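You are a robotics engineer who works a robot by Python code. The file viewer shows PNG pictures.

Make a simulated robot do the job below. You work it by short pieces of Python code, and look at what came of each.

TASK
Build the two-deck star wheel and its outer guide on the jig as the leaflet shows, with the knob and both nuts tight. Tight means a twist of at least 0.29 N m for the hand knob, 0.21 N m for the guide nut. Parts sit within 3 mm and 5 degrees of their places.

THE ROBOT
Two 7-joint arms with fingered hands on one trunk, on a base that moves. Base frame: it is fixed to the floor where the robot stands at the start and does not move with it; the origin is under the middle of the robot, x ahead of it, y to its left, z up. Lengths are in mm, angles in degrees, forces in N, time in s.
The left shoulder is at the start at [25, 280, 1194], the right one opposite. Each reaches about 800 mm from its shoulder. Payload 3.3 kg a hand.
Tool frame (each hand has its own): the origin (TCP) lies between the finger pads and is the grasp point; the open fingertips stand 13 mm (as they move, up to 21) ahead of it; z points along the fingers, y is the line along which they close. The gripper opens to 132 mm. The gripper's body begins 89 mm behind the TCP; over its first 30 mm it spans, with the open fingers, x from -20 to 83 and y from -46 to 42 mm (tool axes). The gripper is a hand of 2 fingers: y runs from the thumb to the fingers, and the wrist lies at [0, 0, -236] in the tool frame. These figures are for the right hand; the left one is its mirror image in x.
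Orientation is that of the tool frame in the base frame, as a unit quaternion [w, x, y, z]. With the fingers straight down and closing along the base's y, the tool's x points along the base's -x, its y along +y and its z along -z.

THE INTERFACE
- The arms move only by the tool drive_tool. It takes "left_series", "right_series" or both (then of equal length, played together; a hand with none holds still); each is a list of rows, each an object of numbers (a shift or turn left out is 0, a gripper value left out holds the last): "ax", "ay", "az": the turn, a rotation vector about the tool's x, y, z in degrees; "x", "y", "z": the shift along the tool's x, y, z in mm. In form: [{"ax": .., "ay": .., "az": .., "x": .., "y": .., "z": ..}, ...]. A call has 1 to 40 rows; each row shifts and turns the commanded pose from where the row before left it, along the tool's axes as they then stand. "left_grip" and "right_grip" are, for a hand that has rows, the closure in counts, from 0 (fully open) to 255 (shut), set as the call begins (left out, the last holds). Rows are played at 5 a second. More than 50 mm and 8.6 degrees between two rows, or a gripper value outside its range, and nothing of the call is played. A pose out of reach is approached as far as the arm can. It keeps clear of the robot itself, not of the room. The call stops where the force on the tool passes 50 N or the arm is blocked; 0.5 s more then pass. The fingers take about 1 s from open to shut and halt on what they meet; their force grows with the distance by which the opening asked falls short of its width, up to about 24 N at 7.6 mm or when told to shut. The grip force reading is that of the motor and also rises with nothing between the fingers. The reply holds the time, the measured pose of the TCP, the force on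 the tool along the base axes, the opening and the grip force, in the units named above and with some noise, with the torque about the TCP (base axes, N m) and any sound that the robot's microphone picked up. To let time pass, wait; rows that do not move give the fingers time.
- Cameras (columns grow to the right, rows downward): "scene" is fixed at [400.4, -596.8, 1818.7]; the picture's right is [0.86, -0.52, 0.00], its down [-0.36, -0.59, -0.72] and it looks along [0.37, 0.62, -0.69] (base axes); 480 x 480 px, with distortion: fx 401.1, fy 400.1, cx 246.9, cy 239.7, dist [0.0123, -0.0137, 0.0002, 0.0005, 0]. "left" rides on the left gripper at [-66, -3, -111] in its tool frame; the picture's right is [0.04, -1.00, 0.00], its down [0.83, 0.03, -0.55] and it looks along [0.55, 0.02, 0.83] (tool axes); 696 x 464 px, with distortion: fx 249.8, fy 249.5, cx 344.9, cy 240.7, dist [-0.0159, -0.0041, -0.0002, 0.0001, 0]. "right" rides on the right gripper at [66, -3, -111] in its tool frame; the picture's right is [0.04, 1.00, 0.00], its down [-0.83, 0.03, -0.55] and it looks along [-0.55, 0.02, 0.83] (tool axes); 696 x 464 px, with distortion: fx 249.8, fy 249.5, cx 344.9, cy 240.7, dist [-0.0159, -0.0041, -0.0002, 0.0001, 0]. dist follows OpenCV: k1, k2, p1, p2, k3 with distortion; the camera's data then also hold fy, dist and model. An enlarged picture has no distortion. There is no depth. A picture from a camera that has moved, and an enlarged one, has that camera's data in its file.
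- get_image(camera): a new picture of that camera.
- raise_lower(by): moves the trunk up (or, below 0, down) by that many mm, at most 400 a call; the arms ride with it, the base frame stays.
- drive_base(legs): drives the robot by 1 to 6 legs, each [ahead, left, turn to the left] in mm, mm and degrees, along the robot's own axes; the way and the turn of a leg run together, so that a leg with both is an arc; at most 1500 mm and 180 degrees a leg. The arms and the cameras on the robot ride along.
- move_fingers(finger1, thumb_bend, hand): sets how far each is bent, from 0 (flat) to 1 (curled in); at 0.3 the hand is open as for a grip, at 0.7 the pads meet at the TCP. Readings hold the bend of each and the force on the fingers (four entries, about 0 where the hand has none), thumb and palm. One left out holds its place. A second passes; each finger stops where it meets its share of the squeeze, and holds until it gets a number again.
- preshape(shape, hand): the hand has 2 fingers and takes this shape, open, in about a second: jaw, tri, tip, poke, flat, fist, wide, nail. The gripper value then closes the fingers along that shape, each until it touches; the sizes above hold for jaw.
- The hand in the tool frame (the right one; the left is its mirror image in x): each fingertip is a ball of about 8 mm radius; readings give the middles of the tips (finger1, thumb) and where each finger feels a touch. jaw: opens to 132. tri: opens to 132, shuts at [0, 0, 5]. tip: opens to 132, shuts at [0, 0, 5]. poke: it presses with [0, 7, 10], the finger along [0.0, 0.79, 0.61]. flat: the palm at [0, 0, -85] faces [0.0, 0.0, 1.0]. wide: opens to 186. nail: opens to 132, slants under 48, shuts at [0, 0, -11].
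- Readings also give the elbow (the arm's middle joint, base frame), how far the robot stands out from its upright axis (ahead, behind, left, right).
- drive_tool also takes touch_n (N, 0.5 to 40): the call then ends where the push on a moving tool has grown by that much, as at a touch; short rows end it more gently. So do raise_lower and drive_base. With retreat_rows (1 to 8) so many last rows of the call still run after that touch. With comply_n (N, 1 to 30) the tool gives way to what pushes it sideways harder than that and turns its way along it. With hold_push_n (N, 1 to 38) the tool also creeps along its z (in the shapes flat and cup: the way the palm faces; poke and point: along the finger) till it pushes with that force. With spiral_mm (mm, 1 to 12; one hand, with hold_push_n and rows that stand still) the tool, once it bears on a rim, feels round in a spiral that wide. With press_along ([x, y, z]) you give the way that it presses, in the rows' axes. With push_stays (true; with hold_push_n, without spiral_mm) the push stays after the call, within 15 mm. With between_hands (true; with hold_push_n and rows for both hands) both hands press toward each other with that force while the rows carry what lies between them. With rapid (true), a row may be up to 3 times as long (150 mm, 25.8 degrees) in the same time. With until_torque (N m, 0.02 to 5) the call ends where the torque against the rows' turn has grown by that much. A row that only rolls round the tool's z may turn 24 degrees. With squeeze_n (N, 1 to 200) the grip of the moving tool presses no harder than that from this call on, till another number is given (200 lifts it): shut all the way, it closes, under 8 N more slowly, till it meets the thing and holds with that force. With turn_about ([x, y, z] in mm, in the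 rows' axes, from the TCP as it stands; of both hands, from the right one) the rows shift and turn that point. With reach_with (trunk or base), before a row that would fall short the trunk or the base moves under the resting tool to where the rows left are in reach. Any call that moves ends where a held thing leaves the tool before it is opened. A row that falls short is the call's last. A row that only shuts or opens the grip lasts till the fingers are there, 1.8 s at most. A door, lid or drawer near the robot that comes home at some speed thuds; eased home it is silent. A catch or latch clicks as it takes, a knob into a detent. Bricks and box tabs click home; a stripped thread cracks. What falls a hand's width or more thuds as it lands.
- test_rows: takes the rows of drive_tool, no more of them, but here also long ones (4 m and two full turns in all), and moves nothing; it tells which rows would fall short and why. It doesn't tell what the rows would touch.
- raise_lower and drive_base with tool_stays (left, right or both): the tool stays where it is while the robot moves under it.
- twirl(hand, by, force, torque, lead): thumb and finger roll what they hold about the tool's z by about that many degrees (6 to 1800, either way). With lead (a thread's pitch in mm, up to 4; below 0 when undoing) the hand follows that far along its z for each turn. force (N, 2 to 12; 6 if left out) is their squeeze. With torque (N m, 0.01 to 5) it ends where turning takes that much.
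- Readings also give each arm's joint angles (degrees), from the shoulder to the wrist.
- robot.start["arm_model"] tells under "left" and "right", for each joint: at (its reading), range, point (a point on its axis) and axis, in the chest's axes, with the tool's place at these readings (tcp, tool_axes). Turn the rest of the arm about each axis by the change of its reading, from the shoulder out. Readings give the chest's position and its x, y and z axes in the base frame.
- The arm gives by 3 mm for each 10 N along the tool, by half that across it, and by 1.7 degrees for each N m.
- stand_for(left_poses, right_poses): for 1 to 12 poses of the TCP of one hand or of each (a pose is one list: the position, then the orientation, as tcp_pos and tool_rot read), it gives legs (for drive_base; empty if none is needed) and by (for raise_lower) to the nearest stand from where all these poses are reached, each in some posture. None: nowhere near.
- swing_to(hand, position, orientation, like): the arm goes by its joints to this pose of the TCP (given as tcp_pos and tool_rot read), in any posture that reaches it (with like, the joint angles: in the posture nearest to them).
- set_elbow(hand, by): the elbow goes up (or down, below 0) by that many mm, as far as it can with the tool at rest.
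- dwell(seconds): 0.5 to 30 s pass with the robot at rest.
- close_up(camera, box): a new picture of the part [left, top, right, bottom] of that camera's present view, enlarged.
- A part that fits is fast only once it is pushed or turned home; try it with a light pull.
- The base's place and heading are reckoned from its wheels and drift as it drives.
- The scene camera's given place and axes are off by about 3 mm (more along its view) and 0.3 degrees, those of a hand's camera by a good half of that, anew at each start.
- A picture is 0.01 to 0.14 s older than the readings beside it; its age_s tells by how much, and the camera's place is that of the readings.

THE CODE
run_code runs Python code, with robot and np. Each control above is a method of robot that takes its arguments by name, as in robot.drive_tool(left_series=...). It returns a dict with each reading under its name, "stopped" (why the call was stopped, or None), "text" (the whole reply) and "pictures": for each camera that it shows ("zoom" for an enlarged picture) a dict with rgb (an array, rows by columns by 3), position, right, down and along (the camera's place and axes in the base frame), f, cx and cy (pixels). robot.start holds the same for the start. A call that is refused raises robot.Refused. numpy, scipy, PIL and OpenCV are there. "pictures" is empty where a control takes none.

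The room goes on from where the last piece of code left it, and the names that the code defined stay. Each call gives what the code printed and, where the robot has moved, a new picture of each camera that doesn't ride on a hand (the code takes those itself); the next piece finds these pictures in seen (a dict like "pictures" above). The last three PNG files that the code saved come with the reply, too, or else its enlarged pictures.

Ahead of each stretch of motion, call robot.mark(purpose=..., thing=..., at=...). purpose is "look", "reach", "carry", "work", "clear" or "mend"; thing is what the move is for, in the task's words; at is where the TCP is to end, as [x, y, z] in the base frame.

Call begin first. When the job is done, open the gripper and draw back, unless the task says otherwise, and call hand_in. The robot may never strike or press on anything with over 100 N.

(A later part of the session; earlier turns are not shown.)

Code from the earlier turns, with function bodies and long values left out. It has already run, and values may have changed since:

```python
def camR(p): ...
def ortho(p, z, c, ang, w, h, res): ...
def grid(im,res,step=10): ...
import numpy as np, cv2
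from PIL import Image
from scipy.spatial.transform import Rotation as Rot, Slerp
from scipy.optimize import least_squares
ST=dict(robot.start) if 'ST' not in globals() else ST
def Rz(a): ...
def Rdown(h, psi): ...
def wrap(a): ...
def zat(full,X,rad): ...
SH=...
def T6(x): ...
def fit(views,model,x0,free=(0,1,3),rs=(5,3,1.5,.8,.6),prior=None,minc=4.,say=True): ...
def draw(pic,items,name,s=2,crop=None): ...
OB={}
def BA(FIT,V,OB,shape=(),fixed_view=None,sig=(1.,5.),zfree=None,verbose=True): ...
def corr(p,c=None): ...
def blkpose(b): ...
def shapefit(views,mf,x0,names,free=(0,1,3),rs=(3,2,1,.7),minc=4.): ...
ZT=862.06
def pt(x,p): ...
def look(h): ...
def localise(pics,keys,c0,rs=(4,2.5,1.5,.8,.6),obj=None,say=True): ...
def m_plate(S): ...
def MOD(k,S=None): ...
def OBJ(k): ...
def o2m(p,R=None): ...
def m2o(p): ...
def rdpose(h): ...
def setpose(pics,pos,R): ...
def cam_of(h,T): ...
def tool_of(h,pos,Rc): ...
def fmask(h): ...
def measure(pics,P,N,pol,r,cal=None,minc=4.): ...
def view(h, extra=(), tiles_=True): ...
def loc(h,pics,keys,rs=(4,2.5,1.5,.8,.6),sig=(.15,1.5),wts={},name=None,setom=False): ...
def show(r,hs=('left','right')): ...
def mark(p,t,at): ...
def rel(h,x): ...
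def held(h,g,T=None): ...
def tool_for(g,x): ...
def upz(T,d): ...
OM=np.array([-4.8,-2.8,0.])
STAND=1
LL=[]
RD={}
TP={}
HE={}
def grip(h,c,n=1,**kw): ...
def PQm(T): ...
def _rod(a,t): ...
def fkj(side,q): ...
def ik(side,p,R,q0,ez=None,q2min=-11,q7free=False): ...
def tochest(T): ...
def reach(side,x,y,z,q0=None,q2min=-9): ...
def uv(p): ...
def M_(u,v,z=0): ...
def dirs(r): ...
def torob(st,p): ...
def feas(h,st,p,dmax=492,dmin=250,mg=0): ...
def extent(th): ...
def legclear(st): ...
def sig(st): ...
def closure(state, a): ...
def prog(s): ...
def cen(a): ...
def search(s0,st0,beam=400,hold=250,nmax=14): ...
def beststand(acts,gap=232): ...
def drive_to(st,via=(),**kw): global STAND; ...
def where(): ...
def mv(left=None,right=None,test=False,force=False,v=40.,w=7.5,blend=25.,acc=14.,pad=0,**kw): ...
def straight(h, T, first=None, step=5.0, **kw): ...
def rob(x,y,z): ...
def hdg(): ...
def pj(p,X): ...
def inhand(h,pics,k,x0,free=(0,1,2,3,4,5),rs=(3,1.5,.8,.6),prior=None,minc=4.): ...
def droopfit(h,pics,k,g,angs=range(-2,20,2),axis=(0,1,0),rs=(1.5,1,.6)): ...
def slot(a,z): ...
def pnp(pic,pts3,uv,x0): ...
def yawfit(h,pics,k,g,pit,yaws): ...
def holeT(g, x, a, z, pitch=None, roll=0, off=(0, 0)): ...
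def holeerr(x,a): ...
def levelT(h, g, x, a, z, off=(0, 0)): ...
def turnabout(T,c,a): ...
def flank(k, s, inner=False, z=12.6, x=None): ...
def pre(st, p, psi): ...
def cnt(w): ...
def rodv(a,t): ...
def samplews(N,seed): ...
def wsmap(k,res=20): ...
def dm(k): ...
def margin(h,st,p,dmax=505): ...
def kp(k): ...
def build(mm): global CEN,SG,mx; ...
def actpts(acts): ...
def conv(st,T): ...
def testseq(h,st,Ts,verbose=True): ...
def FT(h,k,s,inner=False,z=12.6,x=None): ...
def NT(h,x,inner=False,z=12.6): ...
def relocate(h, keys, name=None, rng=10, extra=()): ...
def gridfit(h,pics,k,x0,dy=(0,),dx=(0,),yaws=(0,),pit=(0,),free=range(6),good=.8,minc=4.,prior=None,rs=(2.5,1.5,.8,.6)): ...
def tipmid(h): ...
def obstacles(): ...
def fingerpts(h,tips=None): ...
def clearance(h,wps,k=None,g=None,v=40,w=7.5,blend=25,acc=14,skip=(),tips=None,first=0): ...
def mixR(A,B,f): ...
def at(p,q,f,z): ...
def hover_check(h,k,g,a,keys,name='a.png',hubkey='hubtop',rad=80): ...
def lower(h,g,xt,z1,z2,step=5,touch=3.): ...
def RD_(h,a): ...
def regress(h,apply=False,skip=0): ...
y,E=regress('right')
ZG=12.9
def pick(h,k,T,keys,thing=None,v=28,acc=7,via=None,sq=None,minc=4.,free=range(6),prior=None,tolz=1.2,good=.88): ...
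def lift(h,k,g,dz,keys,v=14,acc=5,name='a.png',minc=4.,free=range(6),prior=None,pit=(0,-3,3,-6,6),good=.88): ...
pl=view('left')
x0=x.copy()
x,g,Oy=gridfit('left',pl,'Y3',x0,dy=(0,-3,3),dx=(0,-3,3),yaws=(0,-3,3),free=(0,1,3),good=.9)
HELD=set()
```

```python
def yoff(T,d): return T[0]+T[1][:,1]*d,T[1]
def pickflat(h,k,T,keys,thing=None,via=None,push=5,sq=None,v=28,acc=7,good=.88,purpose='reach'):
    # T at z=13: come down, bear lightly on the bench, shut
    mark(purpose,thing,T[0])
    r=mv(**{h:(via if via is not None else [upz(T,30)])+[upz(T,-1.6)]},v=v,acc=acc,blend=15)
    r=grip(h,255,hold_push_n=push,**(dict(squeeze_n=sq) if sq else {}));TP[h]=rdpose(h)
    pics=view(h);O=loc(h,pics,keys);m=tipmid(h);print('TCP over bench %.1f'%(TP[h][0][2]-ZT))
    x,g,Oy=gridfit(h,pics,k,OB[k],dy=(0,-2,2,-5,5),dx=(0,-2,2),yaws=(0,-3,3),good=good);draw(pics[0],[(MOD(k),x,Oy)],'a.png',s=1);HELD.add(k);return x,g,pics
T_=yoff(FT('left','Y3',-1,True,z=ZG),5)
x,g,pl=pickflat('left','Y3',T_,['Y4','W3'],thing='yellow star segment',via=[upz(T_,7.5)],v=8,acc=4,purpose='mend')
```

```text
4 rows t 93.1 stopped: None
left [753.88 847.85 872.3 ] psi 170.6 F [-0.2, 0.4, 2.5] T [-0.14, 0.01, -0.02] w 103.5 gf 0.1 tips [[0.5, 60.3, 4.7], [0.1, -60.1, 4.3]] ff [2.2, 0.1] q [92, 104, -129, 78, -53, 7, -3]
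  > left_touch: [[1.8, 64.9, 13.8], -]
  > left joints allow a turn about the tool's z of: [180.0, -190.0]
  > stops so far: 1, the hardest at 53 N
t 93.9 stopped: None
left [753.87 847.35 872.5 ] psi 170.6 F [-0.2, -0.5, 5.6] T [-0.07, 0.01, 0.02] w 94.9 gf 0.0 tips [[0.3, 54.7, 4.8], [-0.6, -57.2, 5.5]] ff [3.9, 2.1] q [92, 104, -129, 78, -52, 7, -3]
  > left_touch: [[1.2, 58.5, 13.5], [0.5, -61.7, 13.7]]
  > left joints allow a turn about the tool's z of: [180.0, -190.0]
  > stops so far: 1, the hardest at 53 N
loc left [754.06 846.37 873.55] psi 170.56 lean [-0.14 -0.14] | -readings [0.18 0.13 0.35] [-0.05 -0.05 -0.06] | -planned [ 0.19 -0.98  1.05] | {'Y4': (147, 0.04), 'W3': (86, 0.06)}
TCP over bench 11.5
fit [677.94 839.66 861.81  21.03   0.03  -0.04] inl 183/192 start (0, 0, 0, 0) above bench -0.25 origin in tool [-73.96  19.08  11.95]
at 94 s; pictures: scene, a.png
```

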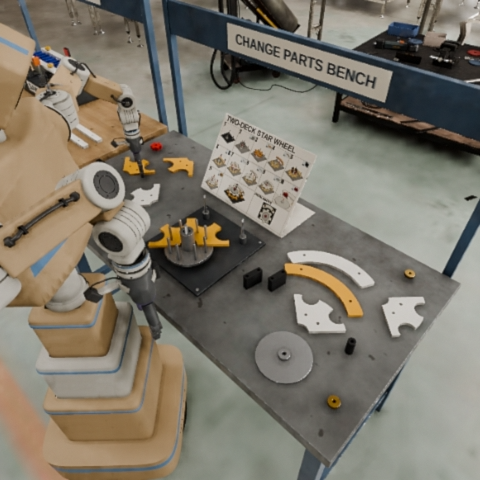

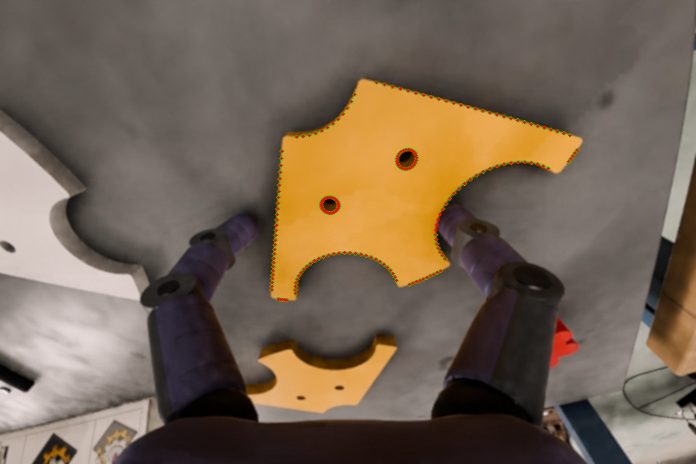

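```python
r=grip('left',255,n=7,hold_push_n=4);TP['left']=rdpose('left')
pl=view('left');O=loc('left',pl,['Y4','W3']);print('TCP over bench %.1f'%(TP['left'][0][2]-ZT))
x,g,Oy=gridfit('left',pl,'Y3',OB['Y3'],dy=(0,-2,2,-5,5),dx=(0,-2,2),yaws=(0,-3,3),good=.88);draw(pl[0],[(MOD('Y3'),x,Oy)],'a.png',s=1);
```

```text
t 95.5 stopped: None
left [752.87 846.66 874.4 ] psi 170.6 F [0.5, -1.2, 4.5] T [-0.12, 0.02, 0.0] w 77.7 gf 24.3 tips [[0.3, 46.2, 5.0], [0.2, -49.2, 5.2]] ff [25.9, 23.1] q [91, 104, -129, 78, -53, 7, -3]
  > left_mean force: [0.1, -0.53, 5.3]
  > left_touch: [[1.4, 43.0, 6.3], [-0.1, -43.7, 4.9]]
  > right_mean force: [0.06, 0.03, -0.04]
  > left joints allow a turn about the tool's z of: [180.0, -190.0]
  > stops so far: 1, the hardest at 53 N
loc left [754.57 846.75 874.28] psi 170.55 lean [-0.17 -0.31] | -readings [ 0.68  0.2  -0.24] [-0.12 -0.    0.03] | -planned [ 1.71  0.09 -0.12] | {'Y4': (147, 0.03), 'W3': (86, 0.05)}
TCP over bench 12.2
fit [677.13 836.12 862.    21.     0.08  -0.11] inl 170/179 start (0, 0, 0, 0) above bench -0.06 origin in tool [-74.62  23.12  12.57]
at 96 s; pictures: scene, a.png
```

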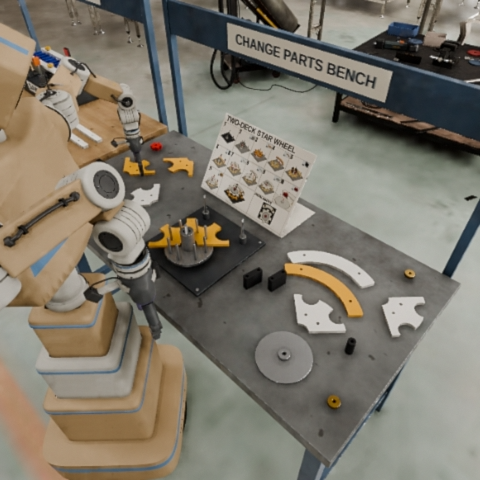

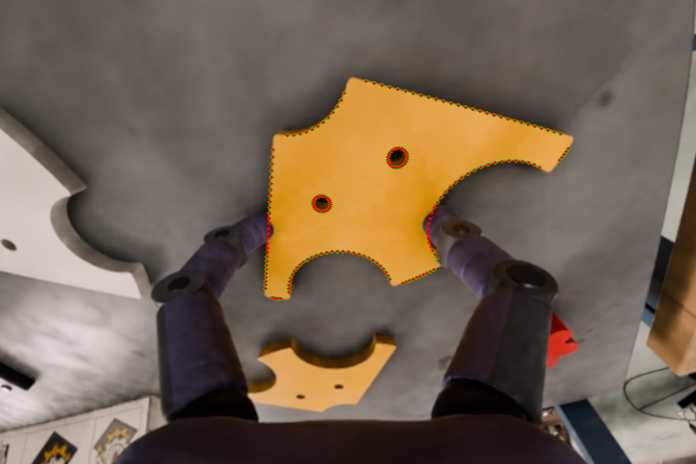

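```python
HELD={'Y3'}
mark('carry','yellow star segment',FT('left','Y3',-1,True,x=slot(-90,40))[0])
x,g,pl=lift('left','Y3',g,35,['Y4','W3'])
```

```text
6 rows t 97.0 stopped: None
left [752.47 847.26 907.7 ] psi 170.6 F [0.2, 0.2, -0.7] T [-0.02, -0.04, -0.01] w 77.7 gf 24.0 tips [[0.3, 46.2, 5.0], [0.2, -49.2, 5.2]] ff [22.5, 23.2] q [89, 109, -116, 82, -63, 4, -5]
  > left_touch: [[0.3, 41.3, 5.1], [0.3, -44.2, 4.2]]
  > left joints allow a turn about the tool's z of: [180.0, -180.0]
  > stops so far: 1, the hardest at 53 N
loc left [753.61 846.55 908.39] psi 170.50 lean [-0.14 -0.05] | -readings [0.98 0.17 0.62] [-0.05 -0.1  -0.02] | -planned [-0.97 -0.19 -0.89] | {'Y4': (171, 0.02), 'W3': (126, 0.07)}
fit [676.56 835.98 893.31  20.99  -1.76  -0.92] inl 161/178 start (0, 0, 0, 0) above bench 31.25 origin in tool [-74.21  23.13  15.27]
at 97 s; pictures: scene, a.png
```

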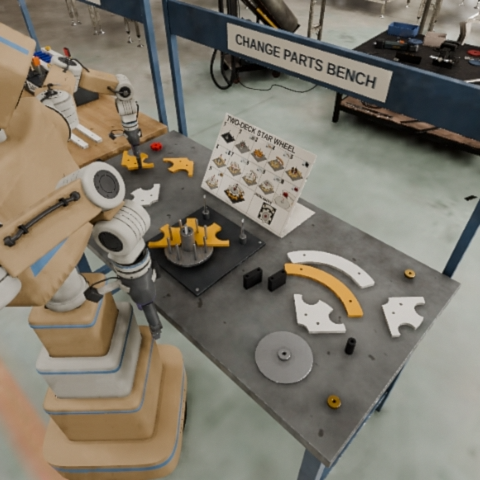

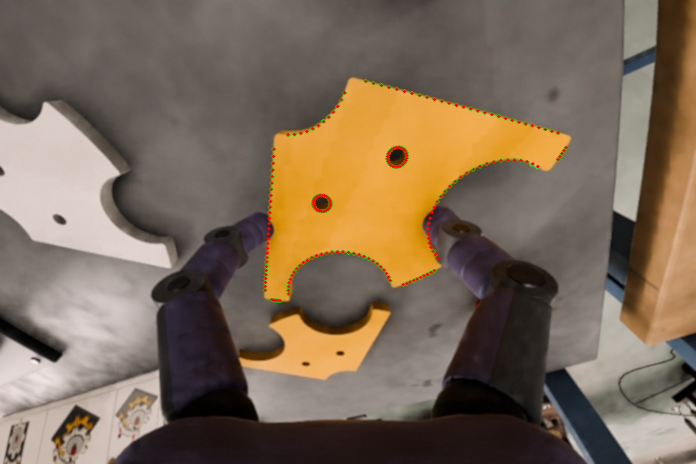

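```python
h='left';tg=tool_for(g,slot(-90,116));R0=TP[h][1]
WP=[(M_(165,440,72),mixR(R0,tg[1],.12)),(M_(135,300,108),mixR(R0,tg[1],.35)),(M_(90,185,165),mixR(R0,tg[1],.6)),(at(TP[h][0],tg[0],.985,165),tg[1]),tg]
cl=clearance(h,WP,'Y3',g,v=42,acc=8);print(clearance(h,WP+[upz(tg,-76)],None,None,first=55))
assert cl>6
r=mv(left=WP,v=42,acc=8)
x,g,pl=hover_check('left','Y3',g,-90,['plate','Y1','Y2','B1','B2','disc','W1'])
```

```text
clearance {'fingers': (23.5, 'pin', 59), 'part': (8.0, 'pin', 59)}
clearance {'fingers': (9.8, 'stud', 59)}
9.8
22 rows t 101.9 stopped: None
left [721.94 207.03 990.9 ] psi 75.4 F [0.9, -0.2, -0.9] T [0.01, 0.03, 0.02] w 77.3 gf 23.7 tips [[0.3, 46.2, 5.0], [0.2, -49.2, 5.2]] ff [21.0, 21.7] q [104, 3, -116, 89, -67, 14, 10]
  > left_touch: [[1.8, 40.7, 4.8], [0.5, -43.9, 5.4]]
  > left joints allow a turn about the tool's z of: [200.0, -170.0]
  > stops so far: 1, the hardest at 53 N
loc left [721.29 207.1  989.35] psi 75.20 lean [0.65 2.08] | -readings [-0.56  0.86 -1.44] [-0.17 -0.27 -0.12] | -planned [-0.01 -0.96 -1.17] | {'plate': (73, 0.22), 'Y1': (47, 0.87), 'Y2': (88, 0.28), 'B1': (0, None), 'B2': (0, None), 'disc': (30, 0.14), 'W1': (0, None)}
fit [718.78 286.02 892.06  15.04   0.     0.  ] n 117/200 inl 36 med 0.418
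fit [716.74 283.91 972.79 -73.52  -2.68  -1.37] inl 150/179 start (0, 0, 0, 0) above bench 110.73 origin in tool [-72.42  24.05  19.28]
holes (radial, across, height): [  0.92  -1.07 112.95] [  1.93  -1.05 113.96] pitch -2.7 roll -1.4
at 102 s; pictures: scene, a.png
```

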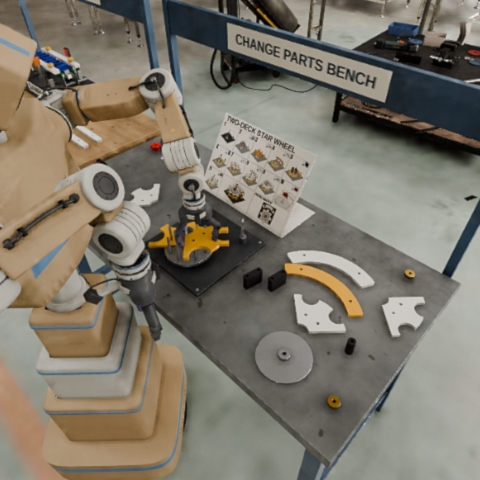

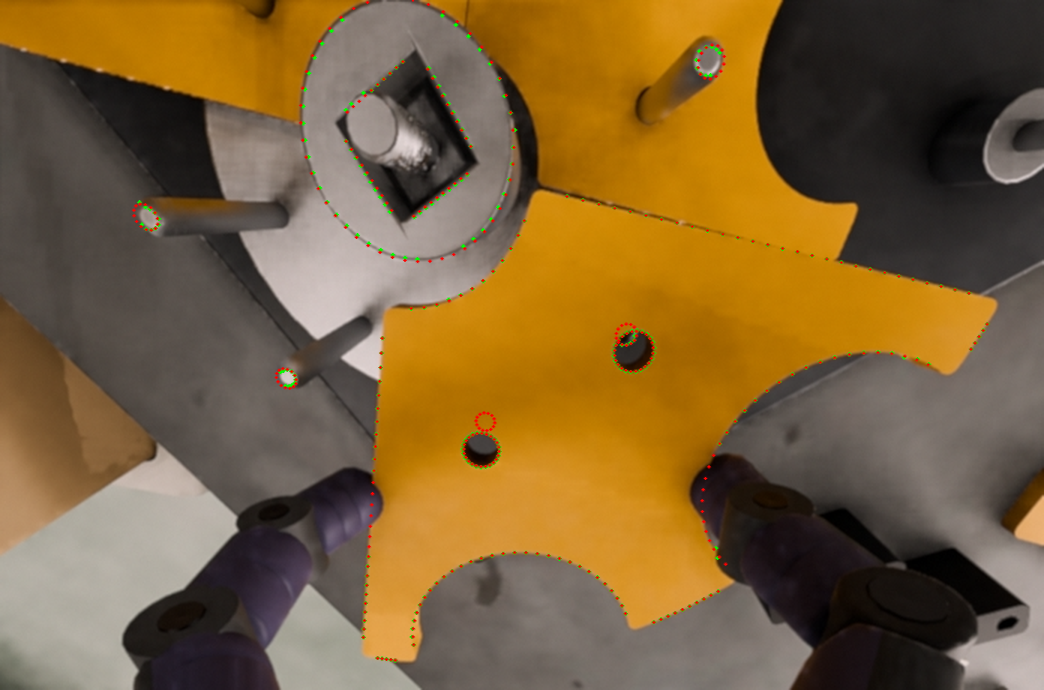

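```python
def inside(k,P,m=3.):
    x,y=P[:,0],P[:,1];r=np.hypot(x,y)
    if k[0] in 'YW':return (r>28-m)&(r<130+m)&((x-abs(y))*.707>-m)&(np.hypot(x-115.5,abs(y)-47.84)>SH['p'+k[0]]-m)
    if k[0]=='G':return (r>SH['g'+k[1]]-m)&(r<202+m)&((x-abs(y))*.707>-m)
    if k[0]=='B':return (abs(x)<10+m)&(abs(y)<31+m)
    return r<dict(T=12,N=15,d=76,k=26,h=78)[k[0]]+m
HT=dict(Y=10,W=10,G=10,B=50,T=50,N=16,d=5,k=27,h=10)
_measure1=measure if '_measure1' not in globals() else _measure1
def measure(pics,P,N,pol,r,cal=None,minc=4.):
    s,w,px=_measure1(pics,P,N,pol,r,cal,minc)
    for k,x in pics[0].get('occ',[]):
        p=corr(pics[0],cal);R,t=T6(x);o=R.T@(p['position']-t);Q=(P-t)@R
        for z in np.linspace(0,HT[k[0]],2 if HT[k[0]]<20 else 6):
            f=(z-o[2])/(Q[:,2]-o[2]);I=o+(Q-o)*f[:,None];w=w*~(inside(k,I)&(f>0)&(Q[:,2]<z-2.5))
    return s,w,px
def occ(pics,*items): pics[0]['occ']=[(k,np.array(x)) for k,x in items]
def reset(h,pics):
    pc,Rc=cam_of(h,RD[h]);setpose(pics,pc,Rc);TP[h]=RD[h]
def hover_check(h,k,g,a,keys,name='a.png',hubkey='hubtop',rad=80,pics=None,statics=(),good=.85):
    pics=pics or view(h);reset(h,pics);B=k[0]=='B'
    x,g,Oy=gridfit(h,pics,k,held(h,g),dy=(0,-2,2),pit=(0,-3,3,-6,6,-9,9),good=good,minc=1.5 if B else 4.)
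    occ(pics,(k,x),*[(s,OB[s]) for s in statics]);O=loc(h,pics,keys,rs=(3,2,1.2,.8,.6));x=held(h,g);occ(pics,(k,x),*[(s,OB[s]) for s in statics])
    xh,Oh_=fit(pics,MOD(hubkey),OB['hub'],free=(0,1,2,3),rs=(2,1,.6),prior={0:.5,1:.5,2:.3,3:1.});dz=xh[2]-OB['hub'][2];OB['hub'][[0,1,3]]=xh[[0,1,3]]
    TP[h]=upz(TP[h],-dz);x=held(h,g);print('dz %.2f'%dz);holeerr(x+([0,0,0,0,0,0] if not B else 0),a) if not B else None
    z=zat(pics[0],pt(x,[0 if B else 45,0,0]),rad);setpose([z],pics[0]['position']-[0,0,dz],camR(pics[0]));draw(z,[(MOD(k),x),(MOD(hubkey),OB['hub'])],name,s=1.5);return x,g,pics
OB['hub'][[0,1,3]]=[718.41,286.23,15.37]
x,g,pl=hover_check('left','Y3',g,-90,['hubtop','stud','plate','Y2','disc'],pics=pl)
```

```text
fit [717.07 283.09 974.49 -73.4   -2.44  -1.59] inl 150/179 start (0, 0, 0, 0) above bench 112.43 origin in tool [-72.42  24.05  19.28]
loc left [721.25 206.97 989.37] psi 75.23 lean [0.65 2.09] | -readings [-0.6   0.73 -1.42] [-0.16 -0.28 -0.09] | -planned [-0.6   0.73 -1.42] | {'hubtop': (100, 0.45), 'stud': (30, 0.23), 'plate': (62, 0.2), 'Y2': (58, 0.22), 'disc': (30, 0.13)}
fit [718.69 286.43 890.14  15.26   0.     0.  ] n 121/200 inl 70 med 0.168
dz -1.92
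holes (radial, across, height): [  1.51  -1.39 114.9 ] [  2.38  -1.37 115.91] pitch -2.7 roll -1.4
at 102 s; pictures: a.png
```

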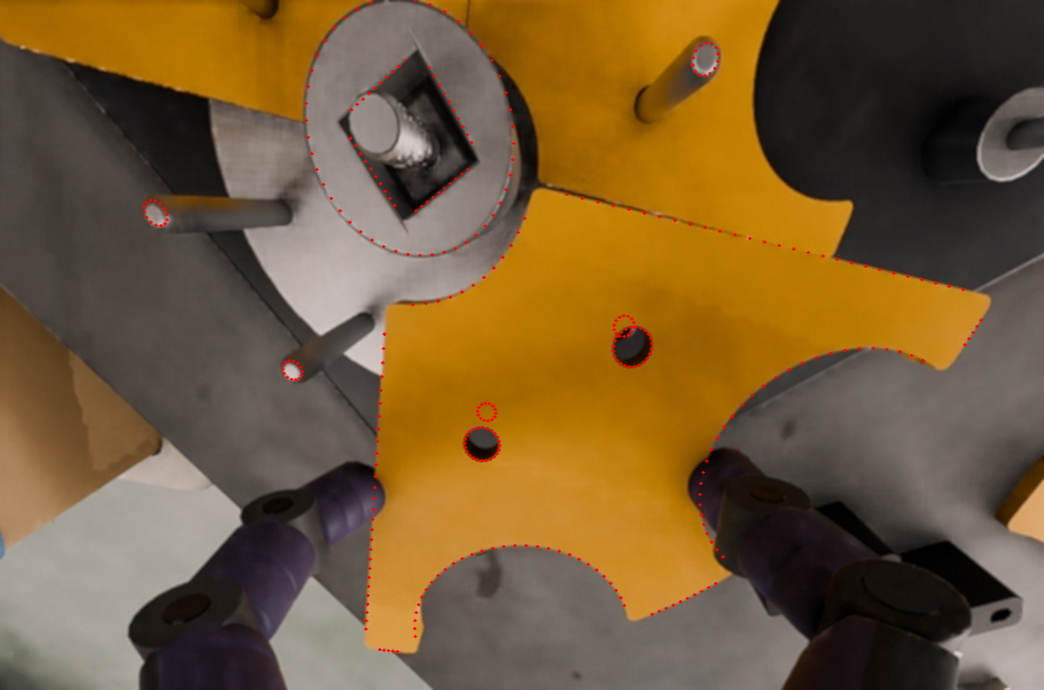

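```python
def align_to(h,pics,key,xo,yaw=True,rs=(3,2,1,.6),minc=4.,zs=1.):
    # shift the believed hand pose so that the fixed part 'key' lies at xo; returns its seen yaw
    xh,O=fit(pics,MOD(key),xo,free=(0,1,2,3) if yaw else (0,1,2),rs=rs,prior={2:zs,3:1.} if yaw else {2:zs},minc=minc);d=np.array(xo[:3])-xh[:3]
    TP[h]=(TP[h][0]+d,TP[h][1]);setpose(pics,pics[0]['position']+d,camR(pics[0]));print('  shift',d);return xh[3],O[0]
def hover_check(h,k,g,a,name='a.png',hubkey='hubtop',rad=80,pics=None,statics=(),good=.85):
    pics=pics or view(h);reset(h,pics);occ(pics);B=k[0]=='B'
    x,g,Oy=gridfit(h,pics,k,held(h,g),dy=(0,-2,2),pit=(0,-3,3,-6,6,-9,9),good=good,minc=1.5 if B else 4.)
    occ(pics,(k,x),*[(s,OB[s]) for s in statics]);OB['hub'][3],Oh_=align_to(h,pics,hubkey,OB['hub']);x=held(h,g)
    if not B:holeerr(x,a)
    z=zat(pics[0],pt(x,[0 if B else 45,0,0]),rad);setpose([z],pics[0]['position'],camR(pics[0]));draw(z,[(MOD(k),x),(MOD(hubkey),OB['hub'])],name,s=1.5);return x,g,pics
OB['hub'][[0,1,3]]=[718.3,286.1,15.3]
x,g,pl=hover_check('left','Y3',g,-90,pics=pl)
xt=slot(-90,0);xt[:3]=pt(xt,[.2,0.,0])
r=lower('left',g,xt,113,38.5,touch=4.5)
x,g,pl=hover_check('left','Y3',g,-90,good=.7)
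```

```text
fit [717.07 283.09 974.49 -73.4   -2.44  -1.59] inl 150/179 start (0, 0, 0, 0) above bench 112.43 origin in tool [-72.42  24.05  19.28]
fit [719.05 285.71 891.81  15.54   0.     0.  ] n 117/200 inl 74 med 0.166
  shift [-0.75  0.39  0.25]
holes (radial, across, height): [  1.56  -1.55 114.57] [  2.29  -1.53 115.74] pitch -2.4 roll -1.6
t 106.0 stopped: stopped in row 16 (left hand): the force on the tool changed by as much as was asked; the commanded pose now lies on the row's line, as far along as the tool got
left [721.35 209.43 914.  ] psi 74.0 F [-1.0, 0.5, -1.2] T [0.0, 0.02, 0.01] w 77.0 gf 24.0 tips [[0.3, 46.2, 5.0], [0.2, -49.2, 5.2]] ff [22.0, 21.2] q [94, -2, -122, 79, -63, 10, 6]
  > left_touch: [[1.1, 41.9, 5.2], [0.3, -44.3, 4.8]]
  > left joints allow a turn about the tool's z of: [190.0, -180.0]
  > stops so far: 1, the hardest at 53 N
  > stopped in row 16 (left hand): the force on the tool changed by as much as was asked; the commanded pose now lies on the row's line, as far along as the tool got
part bottom by readings 39.1
fit [718.3  285.4  902.   -74.36  -0.19  -0.28] inl 142/167 start (0, 0, 0, 0) above bench 39.94 origin in tool [-72.13  24.68  19.32]
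fit [718.06 285.69 891.87  15.67   0.     0.  ] n 90/200 inl 59 med 0.135
  shift [0.24 0.41 0.19]
holes (radial, across, height): [ 0.36  0.12 40.22] [ 0.34  0.12 40.43] pitch -0.2 roll -0.3
at 106 s; pictures: scene, a.png
```

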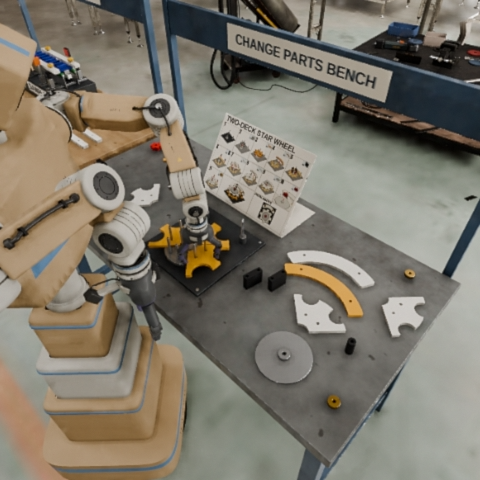

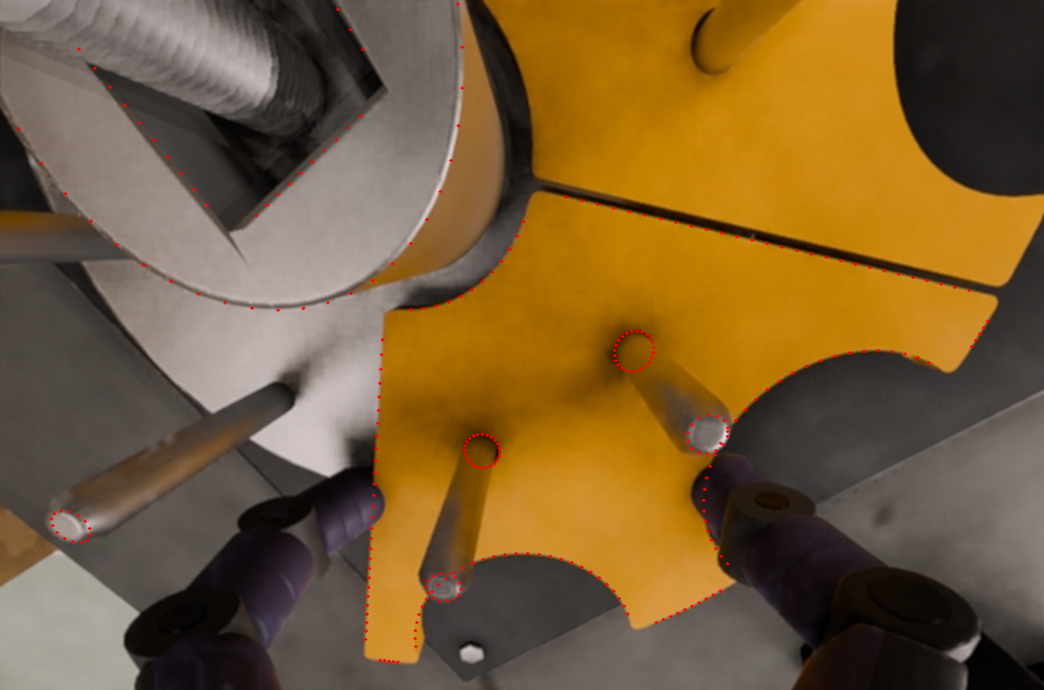

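```python
OB['Y3']=np.r_[x[:2],ZT+40,x[3],0,0];HELD=set();h='left'
mark('clear','yellow star segment',TP[h][0]+[0,0,105])
r=grip(h,cnt(98))
e=NT(h,OB['Y4'],z=ZG)
WP=[upz(TP[h],112),(M_(70,150,165),RD_(h,100)),(M_(160,290,100),RD_(h,140)),upz(e,50)]
cl=clearance(h,WP,v=45,w=8.2,first=5,blend=30);assert cl>4
mark('reach','yellow star segment',e[0])
r=mv(left=WP,v=45,w=8.2,blend=30)
pl=view(h);O=loc(h,pl,['Y4'],name='a.png',sig=(.05,1.))
```

```text
t 107.8 stopped: None
left [721.86 210.23 914.  ] psi 73.9 F [0.0, 0.2, -1.2] T [-0.01, -0.03, 0.02] w 98.9 gf 0.1 tips [[-0.4, 56.8, 4.7], [-0.1, -56.9, 4.8]] ff [0.0, 0.0] q [94, -2, -122, 79, -63, 10, 6]
  > left_mean force: [-0.25, 0.43, -0.07]
  > right_mean force: [0.07, 0.07, -0.09]
  > left joints allow a turn about the tool's z of: [190.0, -170.0]
  > stops so far: 1, the hardest at 53 N
clearance {'fingers': (12.6, 'pin', 5)}
21 rows t 113.2 stopped: None
left [874.94 772.65 926.  ] psi -163.5 F [0.7, -0.5, -0.4] T [-0.02, -0.03, 0.0] w 98.9 gf 0.0 tips [[-0.4, 56.8, 4.7], [-0.1, -56.9, 4.8]] ff [0.0, 0.0] q [102, 84, -128, 67, -65, 11, 31]
  > left joints allow a turn about the tool's z of: [200.0, -140.0]
  > stops so far: 1, the hardest at 53 N
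loc left [875.43 772.02 926.06] psi -163.55 lean [ 0.36 -0.17] | -readings [-0.5  -0.52  0.64] [-0.05 -0.03 -0.04] | -planned [2.26 2.1  1.1 ] | {'Y4': (170, 0.03)}
at 113 s; pictures: scene, a.png
```

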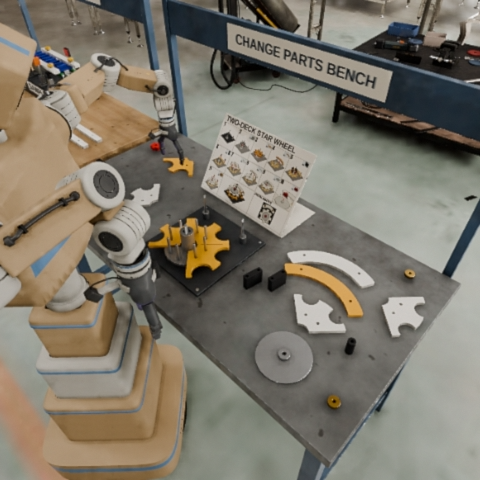

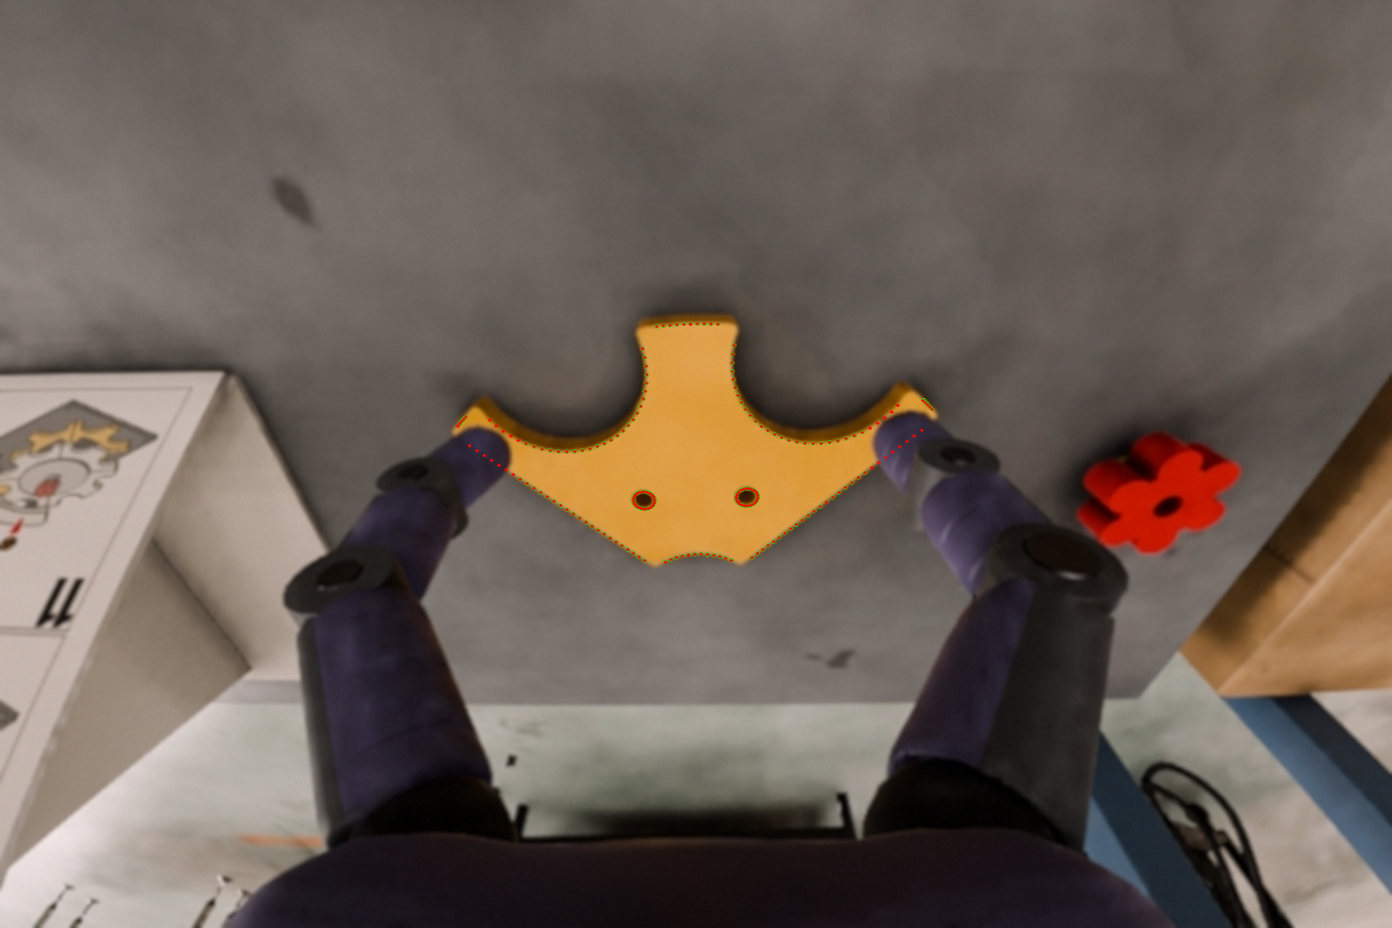

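```python
zk=zat(pl[0],pt(OB['knob'],[0,0,20]),40);setpose([zk],pl[0]['position'],camR(pl[0]));ZK=zk
imk,_=ortho(zk,ZT+26.5,OB['knob'][:2],0,80,80,.1);Image.fromarray(grid(imk,.1,5)).save('b.png')
def pickflat(h,k,T,keys,thing=None,via=None,push=4,sq=None,v=28,acc=7,good=.88,purpose='reach',g0=None,n=7):
    # T at z=13: come down, bear lightly on the bench, shut
    mark(purpose,thing,T[0])
    r=mv(**{h:(via if via is not None else [upz(T,30)])+[upz(T,-1.4)]},v=v,acc=acc,blend=15,**({h+'_grip':g0} if g0 is not None else {}))
    r=grip(h,255,n=n,hold_push_n=push,**(dict(squeeze_n=sq) if sq else {}));TP[h]=rdpose(h)
    pics=view(h)
    x,g,Oy=gridfit(h,pics,k,OB[k],dy=(0,-2,2,-5,5),dx=(0,-2,2),yaws=(0,-3,3),good=good);draw(pics[0],[(MOD(k),x,Oy)],'a.png',s=1);HELD.add(k)
    TP[h]=upz(RD[h],ZT-x[2]);print('TCP over bench %.1f'%(TP[h][0][2]-ZT)) if False else None
    x2=x.copy();TP[h]=RD[h];g=rel(h,x);print('TCP over the underside %.1f'%(RD[h][0][2]-x[2]));return x,g,pics
_view0=view
def view(h,extra=(),tiles_=True):
    pics=_view0(h,extra,tiles_);return pics
_gridfit0=gridfit
def gridfit(h,pics,k,x0,**kw):
    # keep the believed hand pose and the pictures' pose in step
    TP[h]=tool_of(h,pics[0]['position'],camR(pics[0]));return _gridfit0(h,pics,k,x0,**kw)
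e=(pt(OB['Y4'],[110,0,ZG]),Rdown(h,OB['Y4'][3]))
x,g,pl=pickflat(h,'Y4',e,[],thing='yellow star segment',g0=cnt(48),v=14,acc=5)
```

```text
7 rows t 115.0 stopped: None
left [875.03 771.45 874.3 ] psi -163.4 F [-0.6, 1.6, 8.1] T [-0.06, -0.04, -0.03] w 45.6 gf 0.0 tips [[0.0, 27.8, 3.3], [0.3, -32.4, 3.4]] ff [4.6, 2.1] q [87, 78, -130, 62, -50, 18, 38]
  > left_touch: [[1.1, 28.2, 14.9], [1.6, -36.2, 14.0]]
  > left joints allow a turn about the tool's z of: [210.0, -140.0]
  > stops so far: 1, the hardest at 53 N
t 116.9 stopped: None
left [875.53 771.14 874.5 ] psi -163.2 F [1.3, 1.1, 3.7] T [0.07, -0.04, -0.01] w 27.7 gf 13.1 tips [[-0.3, 21.4, 4.8], [0.1, -21.0, 4.3]] ff [11.3, 12.4] q [87, 78, -130, 62, -50, 18, 38]
  > left_mean force: [0.13, -0.45, 4.15]
  > left_touch: [[1.4, 15.3, 6.2], [0.7, -16.2, 5.6]]
  > right_mean force: [-0.08, 0.19, 0.01]
  > left joints allow a turn about the tool's z of: [210.0, -140.0]
  > stops so far: 1, the hardest at 53 N
fit [ 982.03  803.74  862.66 -162.18   -0.02    0.04] inl 113/114 start (0, 0, 0, 0) above bench 0.60 origin in tool [111.42  -0.99  12.02]
TCP over the underside 12.3
at 117 s; pictures: scene, b.png, a.png
```

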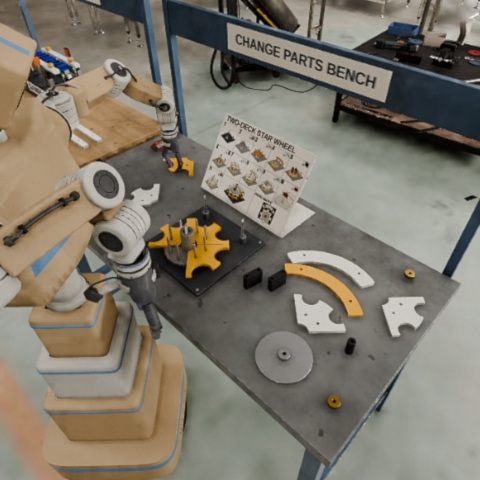

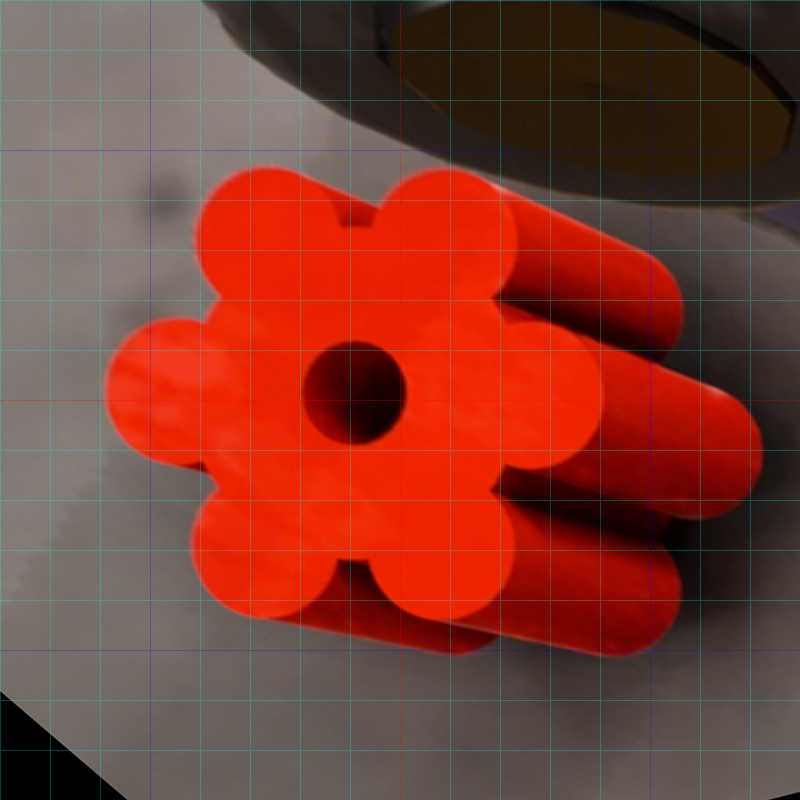

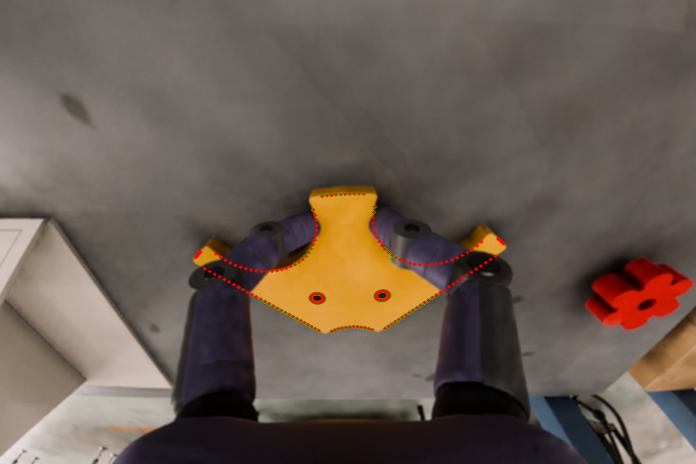

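```python
r=grip(h,255)
mark('carry','yellow star segment',NT(h,slot(180,40))[0])
if ST['left_grip_force']>18:
    x,g,pl=lift(h,'Y4',g,45,[],v=10,acc=3,pit=(-7,-5,-9,-11,-3,-14,-17,0)) if False else (None,g,None)
    r=mv(left=[upz(TP[h],45)],v=10,acc=3)
    pl=view(h);x,g,Oy=gridfit(h,pl,'Y4',held(h,g,RD[h]),pit=(-7,-5,-9,-11,-3,-14,-17,0),good=.9);draw(pl[0],[(MOD('Y4'),x,Oy)],'a.png',s=1)
```

```text
t 117.5 stopped: None
left [873.82 769.25 872.6 ] psi -163.2 F [0.8, 0.8, 2.7] T [0.0, 0.0, 0.0] w 27.2 gf 23.8 tips [[0.2, 20.5, 3.5], [1.1, -20.9, 3.6]] ff [21.1, 21.5] q [87, 78, -130, 62, -50, 18, 38]
  > left_mean force: [0.35, 0.27, 3.19]
  > left_touch: [[-0.2, 15.6, 4.7], [0.3, -14.5, 5.1]]
  > right_mean force: [-0.19, 0.06, 0.0]
  > left joints allow a turn about the tool's z of: [210.0, -140.0]
  > stops so far: 1, the hardest at 53 N
8 rows t 119.4 stopped: None
left [875.63 771.54 917.9 ] psi -163.2 F [0.2, -0.4, -0.2] T [-0.03, 0.03, 0.0] w 27.5 gf 24.0 tips [[-0.3, 20.1, 4.4], [1.1, -20.9, 3.6]] ff [20.7, 20.4] q [94, 83, -121, 65, -65, 11, 31]
  > left_touch: [[-0.3, 16.2, 4.0], [1.3, -14.4, 4.4]]
  > left joints allow a turn about the tool's z of: [200.0, -140.0]
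  > stops so far: 1, the hardest at 53 N
fit [ 979.79  802.73  890.39 -162.24   -8.26   -0.06] inl 102/102 start (0, 0, 0, -3) above bench 28.33 origin in tool [109.36  -0.49  27.17]
at 119 s; pictures: scene, a.png
```

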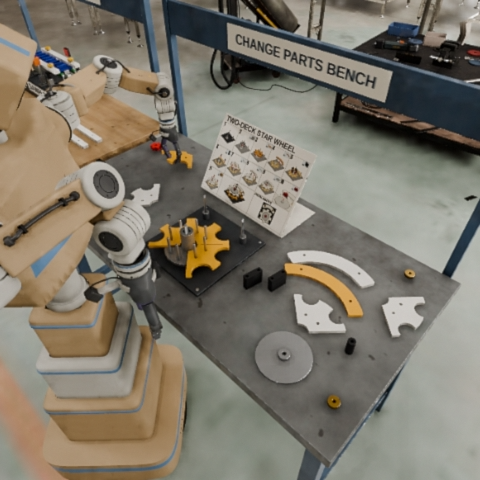

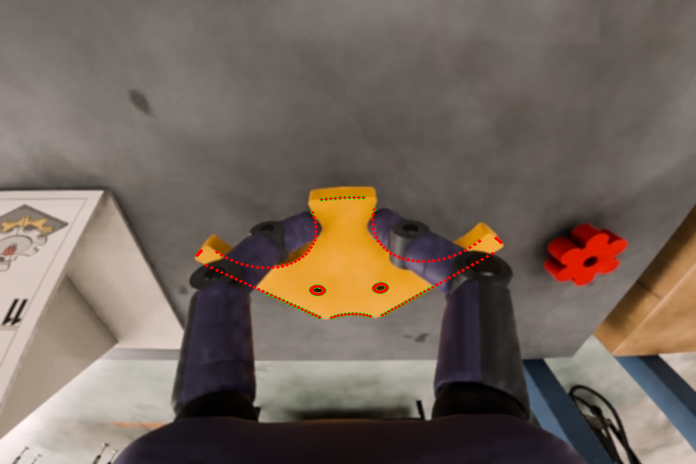

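```python
def droop(g,a):
    Rr=Rot.from_rotvec(np.radians([0,a,0])).as_matrix();c=np.array([0,0,4.]);return Rr@g[0],Rr@(g[1]-c)+c
R1_=Rz(wrap(OB['hub'][3]+180-x[3]))@TP[h][1]
WP=[(M_(215,385,85),R1_),(M_(135,290,105),R1_),(M_(75,175,185),R1_)]
cl=clearance(h,WP,'Y4',droop(g,-20),v=36,acc=7,first=12);assert cl>8
r=mv(left=WP,v=36,acc=7,blend=35)
pl=view(h);x,g,Oy=gridfit(h,pl,'Y4',held(h,g,RD[h]),pit=(0,-3,-6,-9,-12,-15,-18),good=.9);draw(pl[0],[(MOD('Y4'),x,Oy)],'a.png',s=1.5);
```

```text
clearance {'fingers': (70.3, 'W3', 22), 'part': (50.7, 'post', 59)}
16 rows t 123.6 stopped: None
left [ 742.3   475.11 1046.1 ] psi -165.3 F [-0.9, -0.1, -0.4] T [-0.01, 0.01, 0.01] w 27.5 gf 24.1 tips [[-0.3, 20.1, 4.4], [0.4, -19.8, 4.4]] ff [20.3, 19.9] q [124, 60, -122, 136, -77, 10, 118]
  > left_touch: [[0.3, 15.9, 4.1], [1.1, -13.8, 3.5]]
  > left joints allow a turn about the tool's z of: [290.0, -50.0]
  > stops so far: 1, the hardest at 53 N
fit [ 845.87  501.51 1007.49 -164.45  -14.16   -0.63] inl 99/100 start (0, 0, 0, -6) above bench 145.43 origin in tool [106.35   0.04  38.3 ]
at 124 s; pictures: scene, a.png
```

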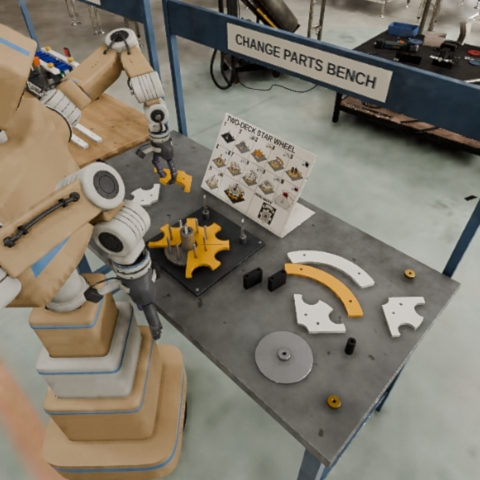

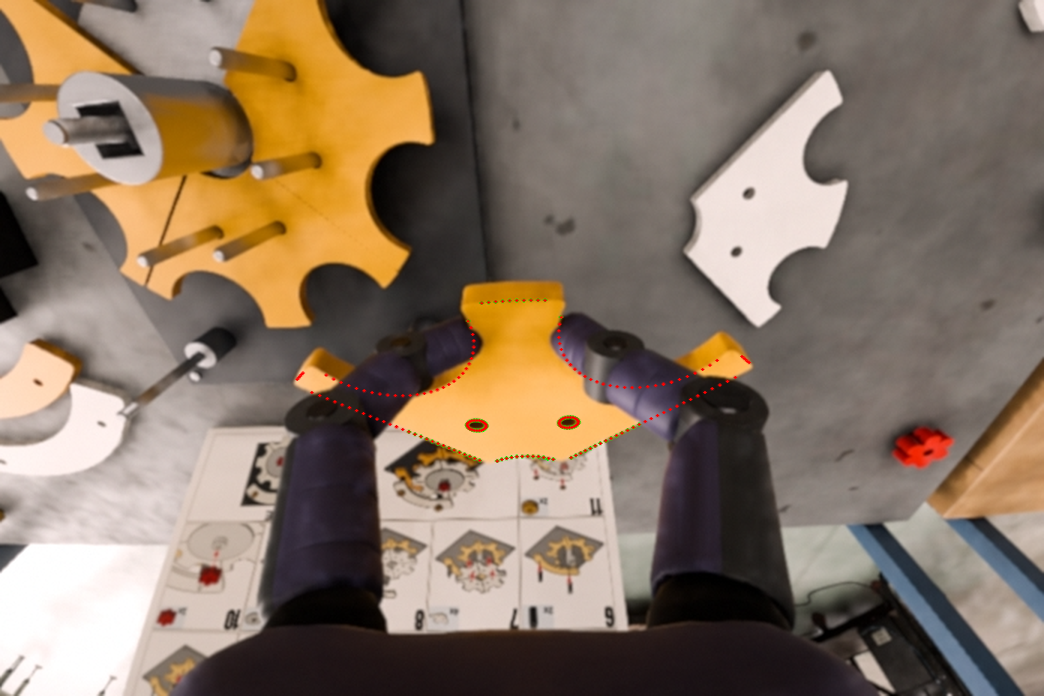

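```python
def leanT(h,g,x,a,z,pitch):
    # pose with the part's pitch set to 'pitch', roll 0, the grip point on the level line of slot a, the grip's own height z
    xt=np.array([0,0,0,OB['hub'][3]+a,pitch,0.]);Q=T6(xt)[0]@g[0].T;gp=g[0].T@(np.array([0,0,4.])-g[1])
    return pt(slot(a,z),gp)-Q@np.array([0,0,4.]),Q
tg=leanT(h,g,x,180,133,-1.);print(uv(tg[0]),tg[0][2]-ZT)
WP=[(M_(-10,70,192),mixR(TP[h][1],tg[1],.5)),(tg[0]+[0,0,45],tg[1]),tg]
cl=clearance(h,WP,'Y4',droop(g,-10),v=28,acc=5,blend=25);assert cl>5
r=mv(left=WP,v=28,acc=5,blend=25)
def hover_check(h,k,g,a,name='a.png',hubkey='hubtop',rad=80,pics=None,statics=(),good=.85,pit=(0,-3,3,-6,6,-9,9,-12,12)):
    pics=pics or view(h);reset(h,pics);occ(pics);B=k[0]=='B'
    x,g,Oy=gridfit(h,pics,k,held(h,g),dy=(0,-2,2),pit=pit,good=good,minc=1.5 if B else 4.)
    occ(pics,(k,x),*[(s,OB[s]) for s in statics]);OB['hub'][3],Oh_=align_to(h,pics,hubkey,OB['hub']);x=held(h,g)
    if not B:holeerr(x,a)
    z=zat(pics[0],pt(x,[0 if B else 45,0,0]),rad);setpose([z],pics[0]['position'],camR(pics[0]));draw(z,[(MOD(k),x),(MOD(hubkey),OB['hub'])],name,s=1.5);return x,g,pics
x,g,pl=hover_check(h,'Y4',g,180,hubkey='hub',statics=('Y1','Y2','Y3'))
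```

```text
[-112.19    0.39] 144.69389739485734
clearance {'fingers': (50.2, 'pin', 59), 'part': (10.6, 'boss', 59)}
17 rows t 127.9 stopped: None
left [ 609.23  258.29 1005.1 ] psi -164.9 F [-0.3, -0.4, -0.6] T [-0.03, 0.03, 0.01] w 26.9 gf 24.2 tips [[-0.3, 20.1, 4.4], [0.4, -19.8, 4.4]] ff [20.9, 20.5] q [106, -8, -107, 122, -78, 2, 173]
  > left_touch: [[0.1, 16.0, 4.3], [1.4, -14.6, 4.0]]
  > left joints allow a turn about the tool's z of: [310.0, 0.0]
  > stops so far: 1, the hardest at 53 N
fit [ 716.89  285.61  983.1  -164.58   -5.39    0.19] inl 88/97 start (0, 0, 0, -3) above bench 121.04 origin in tool [103.72   0.19  46.35]
fit [718.19 285.08 892.06  15.21   0.     0.  ] n 83/280 inl 56 med 0.133
  shift [0.11 1.02 0.  ]
holes (radial, across, height): [  0.78  -0.65 126.59] [  0.94  -0.65 126.45] pitch -5.4 roll 0.2
at 128 s; pictures: scene, a.png
```

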